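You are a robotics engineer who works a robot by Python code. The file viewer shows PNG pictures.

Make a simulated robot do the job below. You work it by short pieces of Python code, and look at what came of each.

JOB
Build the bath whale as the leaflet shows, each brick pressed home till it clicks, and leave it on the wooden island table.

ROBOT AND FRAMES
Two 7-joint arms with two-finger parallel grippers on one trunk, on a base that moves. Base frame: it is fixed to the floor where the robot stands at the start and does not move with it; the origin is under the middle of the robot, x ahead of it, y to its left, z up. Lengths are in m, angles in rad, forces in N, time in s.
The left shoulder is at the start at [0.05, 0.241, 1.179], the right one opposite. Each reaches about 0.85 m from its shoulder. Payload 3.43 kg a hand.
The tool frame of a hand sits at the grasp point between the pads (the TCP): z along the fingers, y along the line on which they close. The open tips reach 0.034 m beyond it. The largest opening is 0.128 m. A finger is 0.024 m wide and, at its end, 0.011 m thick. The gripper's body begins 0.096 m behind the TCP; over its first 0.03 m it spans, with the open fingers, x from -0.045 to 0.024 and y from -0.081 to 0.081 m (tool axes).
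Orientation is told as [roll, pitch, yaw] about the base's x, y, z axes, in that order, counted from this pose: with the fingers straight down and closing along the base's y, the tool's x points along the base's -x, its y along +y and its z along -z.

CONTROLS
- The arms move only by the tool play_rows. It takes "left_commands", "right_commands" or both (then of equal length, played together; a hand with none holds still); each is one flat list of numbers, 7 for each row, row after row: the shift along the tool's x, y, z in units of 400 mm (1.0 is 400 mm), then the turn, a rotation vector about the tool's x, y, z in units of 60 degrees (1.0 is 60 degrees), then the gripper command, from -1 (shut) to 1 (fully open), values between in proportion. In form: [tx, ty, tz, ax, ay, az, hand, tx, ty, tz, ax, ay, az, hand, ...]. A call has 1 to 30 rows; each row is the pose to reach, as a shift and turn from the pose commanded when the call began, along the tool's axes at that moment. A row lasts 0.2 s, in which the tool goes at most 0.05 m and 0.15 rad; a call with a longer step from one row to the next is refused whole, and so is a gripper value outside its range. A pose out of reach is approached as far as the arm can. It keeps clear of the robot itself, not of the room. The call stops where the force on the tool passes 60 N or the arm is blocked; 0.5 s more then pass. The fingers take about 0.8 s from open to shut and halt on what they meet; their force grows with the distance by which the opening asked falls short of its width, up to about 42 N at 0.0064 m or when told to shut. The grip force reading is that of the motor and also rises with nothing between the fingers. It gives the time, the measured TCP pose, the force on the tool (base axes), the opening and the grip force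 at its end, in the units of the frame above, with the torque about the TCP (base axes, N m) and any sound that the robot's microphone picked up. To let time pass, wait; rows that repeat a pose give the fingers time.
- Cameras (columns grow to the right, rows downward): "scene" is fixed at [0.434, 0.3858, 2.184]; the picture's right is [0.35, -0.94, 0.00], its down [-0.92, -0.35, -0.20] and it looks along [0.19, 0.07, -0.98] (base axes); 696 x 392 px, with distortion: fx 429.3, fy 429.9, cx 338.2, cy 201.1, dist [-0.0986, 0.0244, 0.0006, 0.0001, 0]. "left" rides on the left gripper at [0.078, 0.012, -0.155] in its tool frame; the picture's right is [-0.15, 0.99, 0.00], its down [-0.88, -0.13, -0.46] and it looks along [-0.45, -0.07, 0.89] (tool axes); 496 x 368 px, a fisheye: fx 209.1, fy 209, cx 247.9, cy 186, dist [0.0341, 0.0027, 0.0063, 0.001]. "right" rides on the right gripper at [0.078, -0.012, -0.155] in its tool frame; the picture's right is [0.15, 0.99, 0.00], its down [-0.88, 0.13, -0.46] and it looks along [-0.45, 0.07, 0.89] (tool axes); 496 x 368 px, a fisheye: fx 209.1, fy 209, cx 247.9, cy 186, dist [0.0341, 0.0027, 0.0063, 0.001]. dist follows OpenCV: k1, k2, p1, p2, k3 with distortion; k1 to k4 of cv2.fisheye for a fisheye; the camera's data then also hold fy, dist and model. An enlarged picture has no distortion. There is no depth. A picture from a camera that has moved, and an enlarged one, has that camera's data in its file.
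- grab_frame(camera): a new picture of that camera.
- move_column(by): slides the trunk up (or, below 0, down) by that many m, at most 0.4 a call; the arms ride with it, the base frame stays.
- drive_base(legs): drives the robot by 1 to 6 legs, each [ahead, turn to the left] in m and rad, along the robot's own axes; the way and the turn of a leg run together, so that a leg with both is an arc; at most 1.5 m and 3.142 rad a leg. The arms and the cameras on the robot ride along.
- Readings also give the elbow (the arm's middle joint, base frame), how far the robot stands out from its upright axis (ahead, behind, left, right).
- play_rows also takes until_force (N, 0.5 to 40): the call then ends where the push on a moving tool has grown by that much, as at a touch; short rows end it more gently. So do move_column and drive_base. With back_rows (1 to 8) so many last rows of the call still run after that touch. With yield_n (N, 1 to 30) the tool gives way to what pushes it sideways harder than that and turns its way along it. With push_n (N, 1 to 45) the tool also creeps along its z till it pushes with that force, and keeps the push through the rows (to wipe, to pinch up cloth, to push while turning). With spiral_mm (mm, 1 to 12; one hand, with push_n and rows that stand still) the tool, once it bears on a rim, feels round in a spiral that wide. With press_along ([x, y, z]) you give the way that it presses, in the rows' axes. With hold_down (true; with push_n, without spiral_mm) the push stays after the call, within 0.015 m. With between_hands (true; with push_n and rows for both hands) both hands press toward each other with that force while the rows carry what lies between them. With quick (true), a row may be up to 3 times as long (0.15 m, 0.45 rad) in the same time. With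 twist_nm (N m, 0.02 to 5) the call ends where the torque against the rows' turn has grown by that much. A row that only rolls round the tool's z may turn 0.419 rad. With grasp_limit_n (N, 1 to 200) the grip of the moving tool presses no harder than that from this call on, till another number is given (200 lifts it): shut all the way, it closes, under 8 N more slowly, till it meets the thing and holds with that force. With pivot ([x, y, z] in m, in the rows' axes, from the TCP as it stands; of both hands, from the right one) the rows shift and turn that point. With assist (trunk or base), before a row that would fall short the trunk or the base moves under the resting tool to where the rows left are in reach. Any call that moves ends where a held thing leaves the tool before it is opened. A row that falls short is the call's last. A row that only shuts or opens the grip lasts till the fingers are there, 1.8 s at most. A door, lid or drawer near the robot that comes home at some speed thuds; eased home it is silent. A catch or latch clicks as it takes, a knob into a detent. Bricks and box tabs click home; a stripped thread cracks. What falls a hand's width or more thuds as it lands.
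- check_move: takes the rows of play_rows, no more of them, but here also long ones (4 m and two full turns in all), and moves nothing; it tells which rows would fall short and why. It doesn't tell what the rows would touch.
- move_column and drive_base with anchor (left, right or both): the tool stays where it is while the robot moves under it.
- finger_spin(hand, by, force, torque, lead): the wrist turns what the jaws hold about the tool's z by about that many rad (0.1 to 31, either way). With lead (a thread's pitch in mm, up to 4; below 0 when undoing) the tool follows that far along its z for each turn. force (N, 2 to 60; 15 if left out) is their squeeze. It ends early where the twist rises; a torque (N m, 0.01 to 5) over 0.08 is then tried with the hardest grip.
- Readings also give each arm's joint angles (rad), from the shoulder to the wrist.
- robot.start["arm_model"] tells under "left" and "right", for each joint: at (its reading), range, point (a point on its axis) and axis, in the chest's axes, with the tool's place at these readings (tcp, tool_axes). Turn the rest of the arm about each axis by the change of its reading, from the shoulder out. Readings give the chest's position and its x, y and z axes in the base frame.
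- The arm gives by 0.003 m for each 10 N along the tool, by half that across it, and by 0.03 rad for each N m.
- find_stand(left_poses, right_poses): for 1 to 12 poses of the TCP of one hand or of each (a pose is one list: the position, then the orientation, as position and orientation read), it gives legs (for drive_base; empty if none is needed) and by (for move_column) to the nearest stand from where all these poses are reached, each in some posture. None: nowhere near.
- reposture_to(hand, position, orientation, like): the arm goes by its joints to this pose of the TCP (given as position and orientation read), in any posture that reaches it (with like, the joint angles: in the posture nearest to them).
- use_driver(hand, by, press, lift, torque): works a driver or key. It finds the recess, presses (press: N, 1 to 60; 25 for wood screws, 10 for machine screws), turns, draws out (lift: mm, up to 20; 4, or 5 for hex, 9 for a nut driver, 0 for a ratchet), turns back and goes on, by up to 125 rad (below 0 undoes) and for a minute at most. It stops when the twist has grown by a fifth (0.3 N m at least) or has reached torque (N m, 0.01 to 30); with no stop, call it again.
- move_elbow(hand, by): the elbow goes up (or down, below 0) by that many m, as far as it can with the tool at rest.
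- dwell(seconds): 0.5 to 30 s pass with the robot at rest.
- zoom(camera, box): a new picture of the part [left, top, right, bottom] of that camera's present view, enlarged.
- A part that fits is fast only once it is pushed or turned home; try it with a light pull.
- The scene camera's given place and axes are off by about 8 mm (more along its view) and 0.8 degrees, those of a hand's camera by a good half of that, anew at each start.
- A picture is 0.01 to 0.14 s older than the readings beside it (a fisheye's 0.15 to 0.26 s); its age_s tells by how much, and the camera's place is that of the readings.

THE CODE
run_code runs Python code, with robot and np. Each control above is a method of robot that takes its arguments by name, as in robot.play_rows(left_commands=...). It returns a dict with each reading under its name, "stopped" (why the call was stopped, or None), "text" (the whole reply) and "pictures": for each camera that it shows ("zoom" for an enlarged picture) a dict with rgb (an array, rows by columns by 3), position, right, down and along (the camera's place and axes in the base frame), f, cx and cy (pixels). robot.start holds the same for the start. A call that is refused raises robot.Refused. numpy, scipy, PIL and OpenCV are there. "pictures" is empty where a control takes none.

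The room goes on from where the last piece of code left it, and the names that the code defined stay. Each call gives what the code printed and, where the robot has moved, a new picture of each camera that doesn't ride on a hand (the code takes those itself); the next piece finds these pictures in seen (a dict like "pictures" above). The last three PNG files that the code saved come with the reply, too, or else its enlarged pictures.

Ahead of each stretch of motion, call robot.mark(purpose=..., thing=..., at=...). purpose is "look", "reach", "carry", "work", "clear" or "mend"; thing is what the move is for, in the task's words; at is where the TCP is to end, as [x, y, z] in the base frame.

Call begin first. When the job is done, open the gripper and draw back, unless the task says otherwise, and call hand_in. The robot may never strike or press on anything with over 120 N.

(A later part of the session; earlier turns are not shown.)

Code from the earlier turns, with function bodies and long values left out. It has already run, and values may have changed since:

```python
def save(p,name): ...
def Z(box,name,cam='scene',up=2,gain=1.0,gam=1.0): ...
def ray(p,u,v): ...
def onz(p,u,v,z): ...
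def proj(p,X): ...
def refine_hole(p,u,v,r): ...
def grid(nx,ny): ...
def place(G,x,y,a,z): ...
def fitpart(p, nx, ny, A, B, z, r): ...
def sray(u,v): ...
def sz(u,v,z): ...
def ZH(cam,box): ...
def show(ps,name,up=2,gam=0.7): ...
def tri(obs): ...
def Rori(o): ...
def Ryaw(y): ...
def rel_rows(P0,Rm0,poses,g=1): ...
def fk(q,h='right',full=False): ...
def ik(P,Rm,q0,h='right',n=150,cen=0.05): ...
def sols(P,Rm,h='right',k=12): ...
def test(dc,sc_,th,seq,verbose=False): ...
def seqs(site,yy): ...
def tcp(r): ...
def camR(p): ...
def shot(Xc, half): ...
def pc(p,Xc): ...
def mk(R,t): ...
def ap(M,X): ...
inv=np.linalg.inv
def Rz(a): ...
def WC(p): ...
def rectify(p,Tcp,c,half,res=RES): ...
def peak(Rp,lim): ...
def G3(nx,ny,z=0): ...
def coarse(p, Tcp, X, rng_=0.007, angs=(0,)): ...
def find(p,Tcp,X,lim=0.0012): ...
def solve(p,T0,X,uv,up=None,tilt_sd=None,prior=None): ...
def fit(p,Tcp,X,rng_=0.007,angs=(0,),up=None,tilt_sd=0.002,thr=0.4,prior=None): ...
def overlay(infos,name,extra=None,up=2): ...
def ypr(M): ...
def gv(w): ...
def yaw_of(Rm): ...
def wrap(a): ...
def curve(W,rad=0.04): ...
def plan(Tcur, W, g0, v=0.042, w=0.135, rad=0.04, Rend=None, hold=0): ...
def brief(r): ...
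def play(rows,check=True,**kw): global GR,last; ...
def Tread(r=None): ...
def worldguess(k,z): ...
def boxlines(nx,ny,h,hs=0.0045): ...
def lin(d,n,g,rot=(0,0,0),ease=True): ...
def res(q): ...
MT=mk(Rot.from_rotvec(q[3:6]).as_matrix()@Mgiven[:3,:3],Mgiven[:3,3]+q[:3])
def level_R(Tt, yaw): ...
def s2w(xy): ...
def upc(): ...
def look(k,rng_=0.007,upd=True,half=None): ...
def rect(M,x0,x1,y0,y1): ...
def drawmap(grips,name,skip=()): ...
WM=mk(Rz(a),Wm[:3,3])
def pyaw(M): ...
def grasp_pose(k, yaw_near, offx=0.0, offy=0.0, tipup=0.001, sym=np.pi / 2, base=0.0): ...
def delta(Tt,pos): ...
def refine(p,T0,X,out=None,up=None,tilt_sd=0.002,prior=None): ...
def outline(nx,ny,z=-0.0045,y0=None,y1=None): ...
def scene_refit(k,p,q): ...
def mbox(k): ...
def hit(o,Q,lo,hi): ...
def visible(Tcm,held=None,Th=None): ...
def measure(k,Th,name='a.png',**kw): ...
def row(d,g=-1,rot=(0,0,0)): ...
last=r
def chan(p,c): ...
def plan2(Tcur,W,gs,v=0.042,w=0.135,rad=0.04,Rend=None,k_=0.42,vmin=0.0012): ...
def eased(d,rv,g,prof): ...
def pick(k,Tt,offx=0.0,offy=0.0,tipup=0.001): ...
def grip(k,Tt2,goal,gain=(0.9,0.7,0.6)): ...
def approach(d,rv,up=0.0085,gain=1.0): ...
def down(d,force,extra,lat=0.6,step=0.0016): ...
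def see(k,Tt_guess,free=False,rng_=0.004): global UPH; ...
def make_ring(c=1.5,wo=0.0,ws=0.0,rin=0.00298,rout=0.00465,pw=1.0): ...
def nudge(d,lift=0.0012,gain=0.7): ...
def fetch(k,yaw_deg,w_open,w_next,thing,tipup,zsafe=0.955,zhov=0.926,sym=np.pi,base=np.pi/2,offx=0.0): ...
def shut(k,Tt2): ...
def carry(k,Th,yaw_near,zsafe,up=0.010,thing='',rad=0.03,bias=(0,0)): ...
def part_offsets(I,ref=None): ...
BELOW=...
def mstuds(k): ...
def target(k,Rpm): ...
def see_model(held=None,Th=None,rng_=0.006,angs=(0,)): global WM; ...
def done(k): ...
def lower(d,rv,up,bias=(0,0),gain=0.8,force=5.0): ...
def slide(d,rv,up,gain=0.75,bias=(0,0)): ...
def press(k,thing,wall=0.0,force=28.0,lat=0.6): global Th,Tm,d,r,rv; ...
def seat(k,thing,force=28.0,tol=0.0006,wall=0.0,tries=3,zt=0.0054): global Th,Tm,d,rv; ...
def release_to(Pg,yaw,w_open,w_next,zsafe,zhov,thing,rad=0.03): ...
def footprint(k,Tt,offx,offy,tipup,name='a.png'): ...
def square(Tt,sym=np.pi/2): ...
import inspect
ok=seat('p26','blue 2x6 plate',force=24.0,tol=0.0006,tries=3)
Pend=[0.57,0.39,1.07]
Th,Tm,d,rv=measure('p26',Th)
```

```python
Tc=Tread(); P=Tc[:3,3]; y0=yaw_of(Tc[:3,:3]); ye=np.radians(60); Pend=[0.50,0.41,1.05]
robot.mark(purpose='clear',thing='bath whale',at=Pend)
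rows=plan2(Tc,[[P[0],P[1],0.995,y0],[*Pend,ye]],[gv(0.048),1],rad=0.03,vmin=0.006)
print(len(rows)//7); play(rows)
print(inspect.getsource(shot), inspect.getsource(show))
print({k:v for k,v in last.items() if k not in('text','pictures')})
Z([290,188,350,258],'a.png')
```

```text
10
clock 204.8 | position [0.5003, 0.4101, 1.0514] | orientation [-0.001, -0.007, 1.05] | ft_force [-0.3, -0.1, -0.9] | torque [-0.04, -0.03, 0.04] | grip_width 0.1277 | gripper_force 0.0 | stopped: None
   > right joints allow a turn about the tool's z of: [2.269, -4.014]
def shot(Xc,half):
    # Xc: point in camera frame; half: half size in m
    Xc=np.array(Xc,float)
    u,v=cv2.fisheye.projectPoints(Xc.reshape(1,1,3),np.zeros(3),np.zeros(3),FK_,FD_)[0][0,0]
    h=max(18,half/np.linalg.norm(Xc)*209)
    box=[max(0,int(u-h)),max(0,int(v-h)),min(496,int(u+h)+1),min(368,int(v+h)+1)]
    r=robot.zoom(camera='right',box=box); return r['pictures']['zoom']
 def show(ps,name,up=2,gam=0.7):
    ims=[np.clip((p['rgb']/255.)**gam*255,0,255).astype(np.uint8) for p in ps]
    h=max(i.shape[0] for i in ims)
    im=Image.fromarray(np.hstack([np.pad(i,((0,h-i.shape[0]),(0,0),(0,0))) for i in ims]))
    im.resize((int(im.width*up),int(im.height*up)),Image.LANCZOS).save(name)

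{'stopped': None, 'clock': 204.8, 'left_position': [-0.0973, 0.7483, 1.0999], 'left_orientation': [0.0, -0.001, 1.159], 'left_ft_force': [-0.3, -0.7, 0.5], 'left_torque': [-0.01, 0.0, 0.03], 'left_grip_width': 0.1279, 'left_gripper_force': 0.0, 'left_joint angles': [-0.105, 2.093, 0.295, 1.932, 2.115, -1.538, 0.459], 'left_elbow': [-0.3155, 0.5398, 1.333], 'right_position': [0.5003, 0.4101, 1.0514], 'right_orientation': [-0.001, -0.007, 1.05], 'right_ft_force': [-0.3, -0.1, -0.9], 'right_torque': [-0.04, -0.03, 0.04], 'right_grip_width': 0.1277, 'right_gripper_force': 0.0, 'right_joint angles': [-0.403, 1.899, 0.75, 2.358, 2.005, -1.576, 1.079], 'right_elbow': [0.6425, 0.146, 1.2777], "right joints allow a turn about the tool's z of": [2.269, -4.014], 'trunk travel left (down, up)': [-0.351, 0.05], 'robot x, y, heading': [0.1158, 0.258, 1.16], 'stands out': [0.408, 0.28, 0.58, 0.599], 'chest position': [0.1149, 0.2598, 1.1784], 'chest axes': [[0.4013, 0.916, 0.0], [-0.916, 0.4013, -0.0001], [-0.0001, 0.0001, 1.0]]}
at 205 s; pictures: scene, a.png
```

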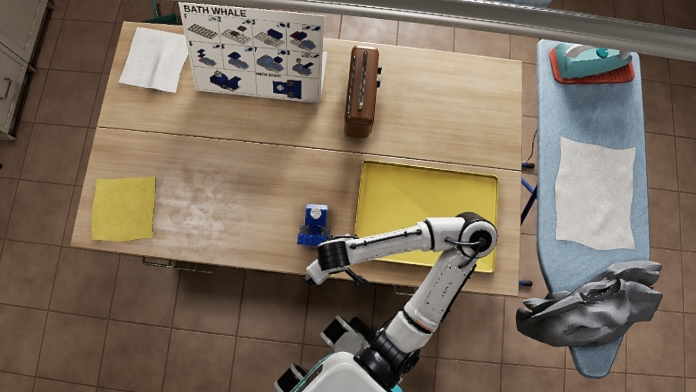

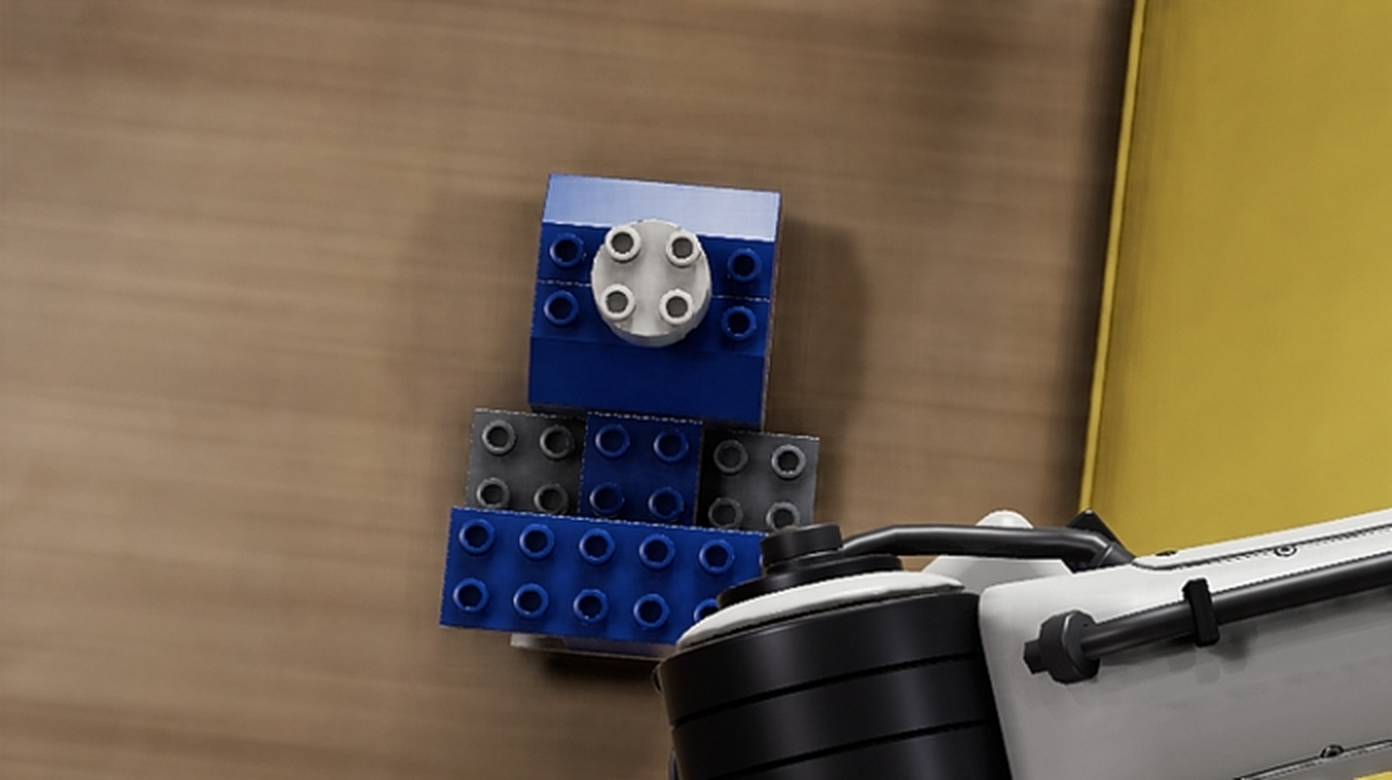

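```python
Tcm=inv(Tread()@MT)@WM
p1=shot(ap(Tcm,np.array([0,0,0.015]))[0],0.09); p2=shot(ap(Tcm,np.array([-0.05,-0.005,0.02]))[0],0.05)
show([p1],'a.png',up=3,gam=0.6); show([p2],'b.png',up=3,gam=0.55)
done('p26'); Tm,Im=see_model()
```

```text
offset p26 [ 0.0516 -0.0126  0.    ]
model rms 0.52 n 23/23 pos [594.79 499.84 871.12] rpy [-0.04  0.13 14.69] moved [ 1.2 -0.4  1.8]
at 205 s; pictures: a.png, b.png
```

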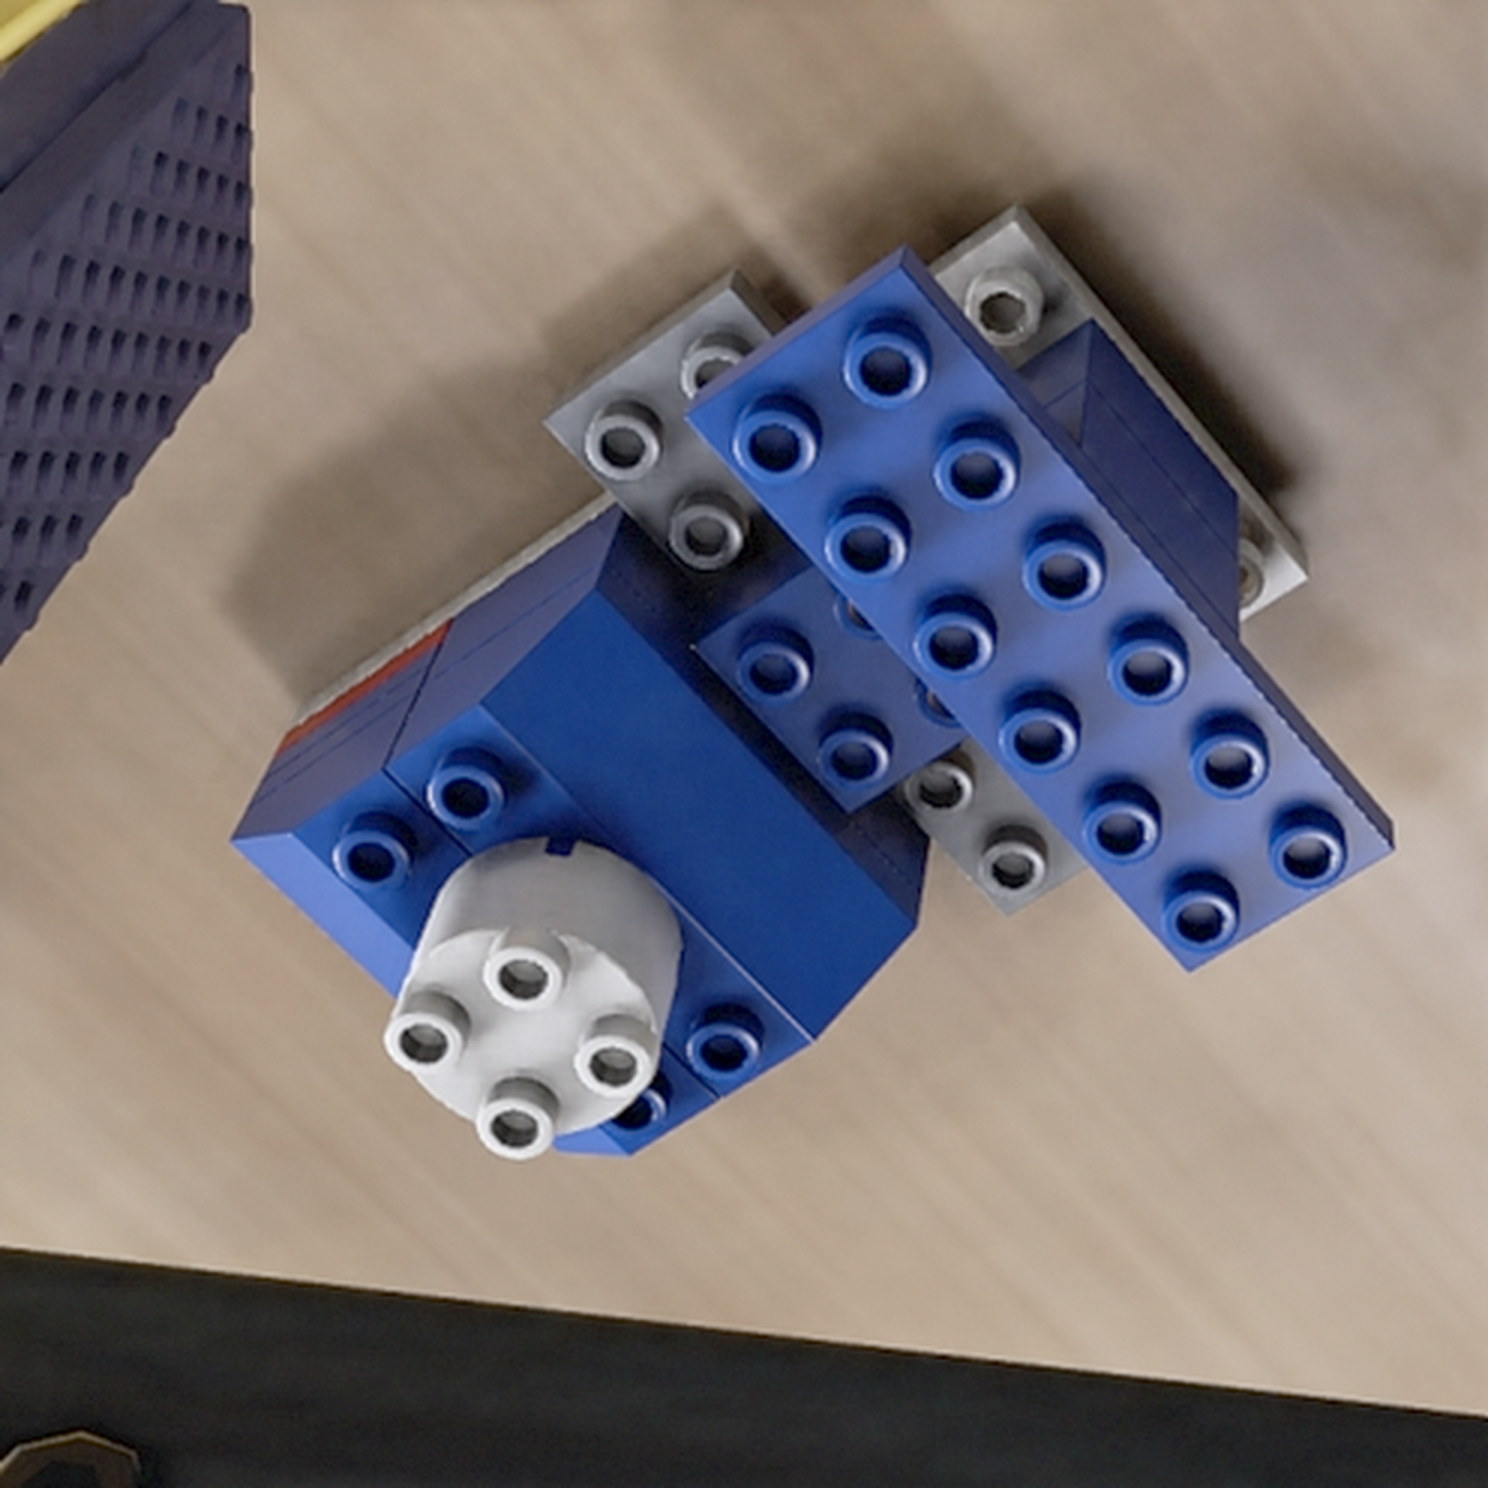

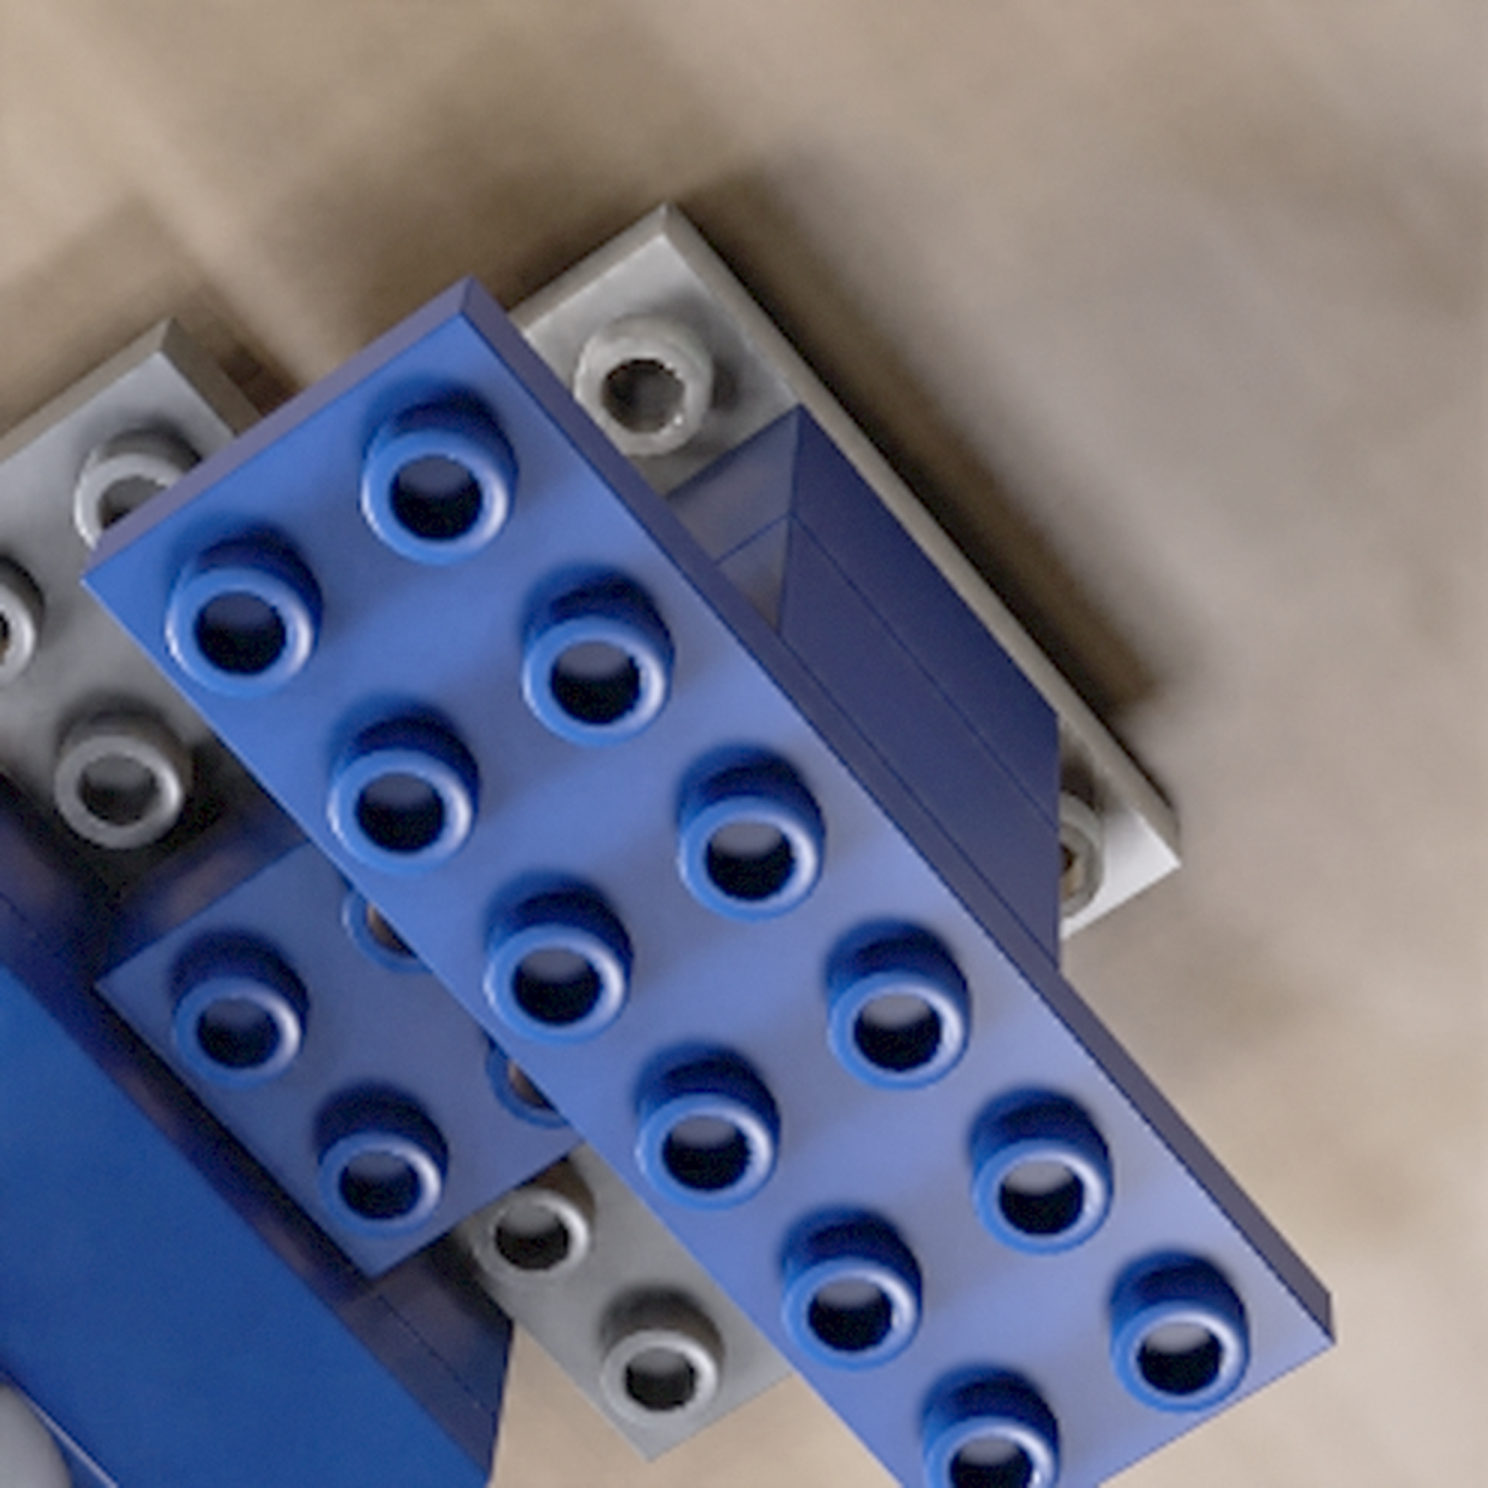

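Request:
hand_in()

```text
Handed in.
```

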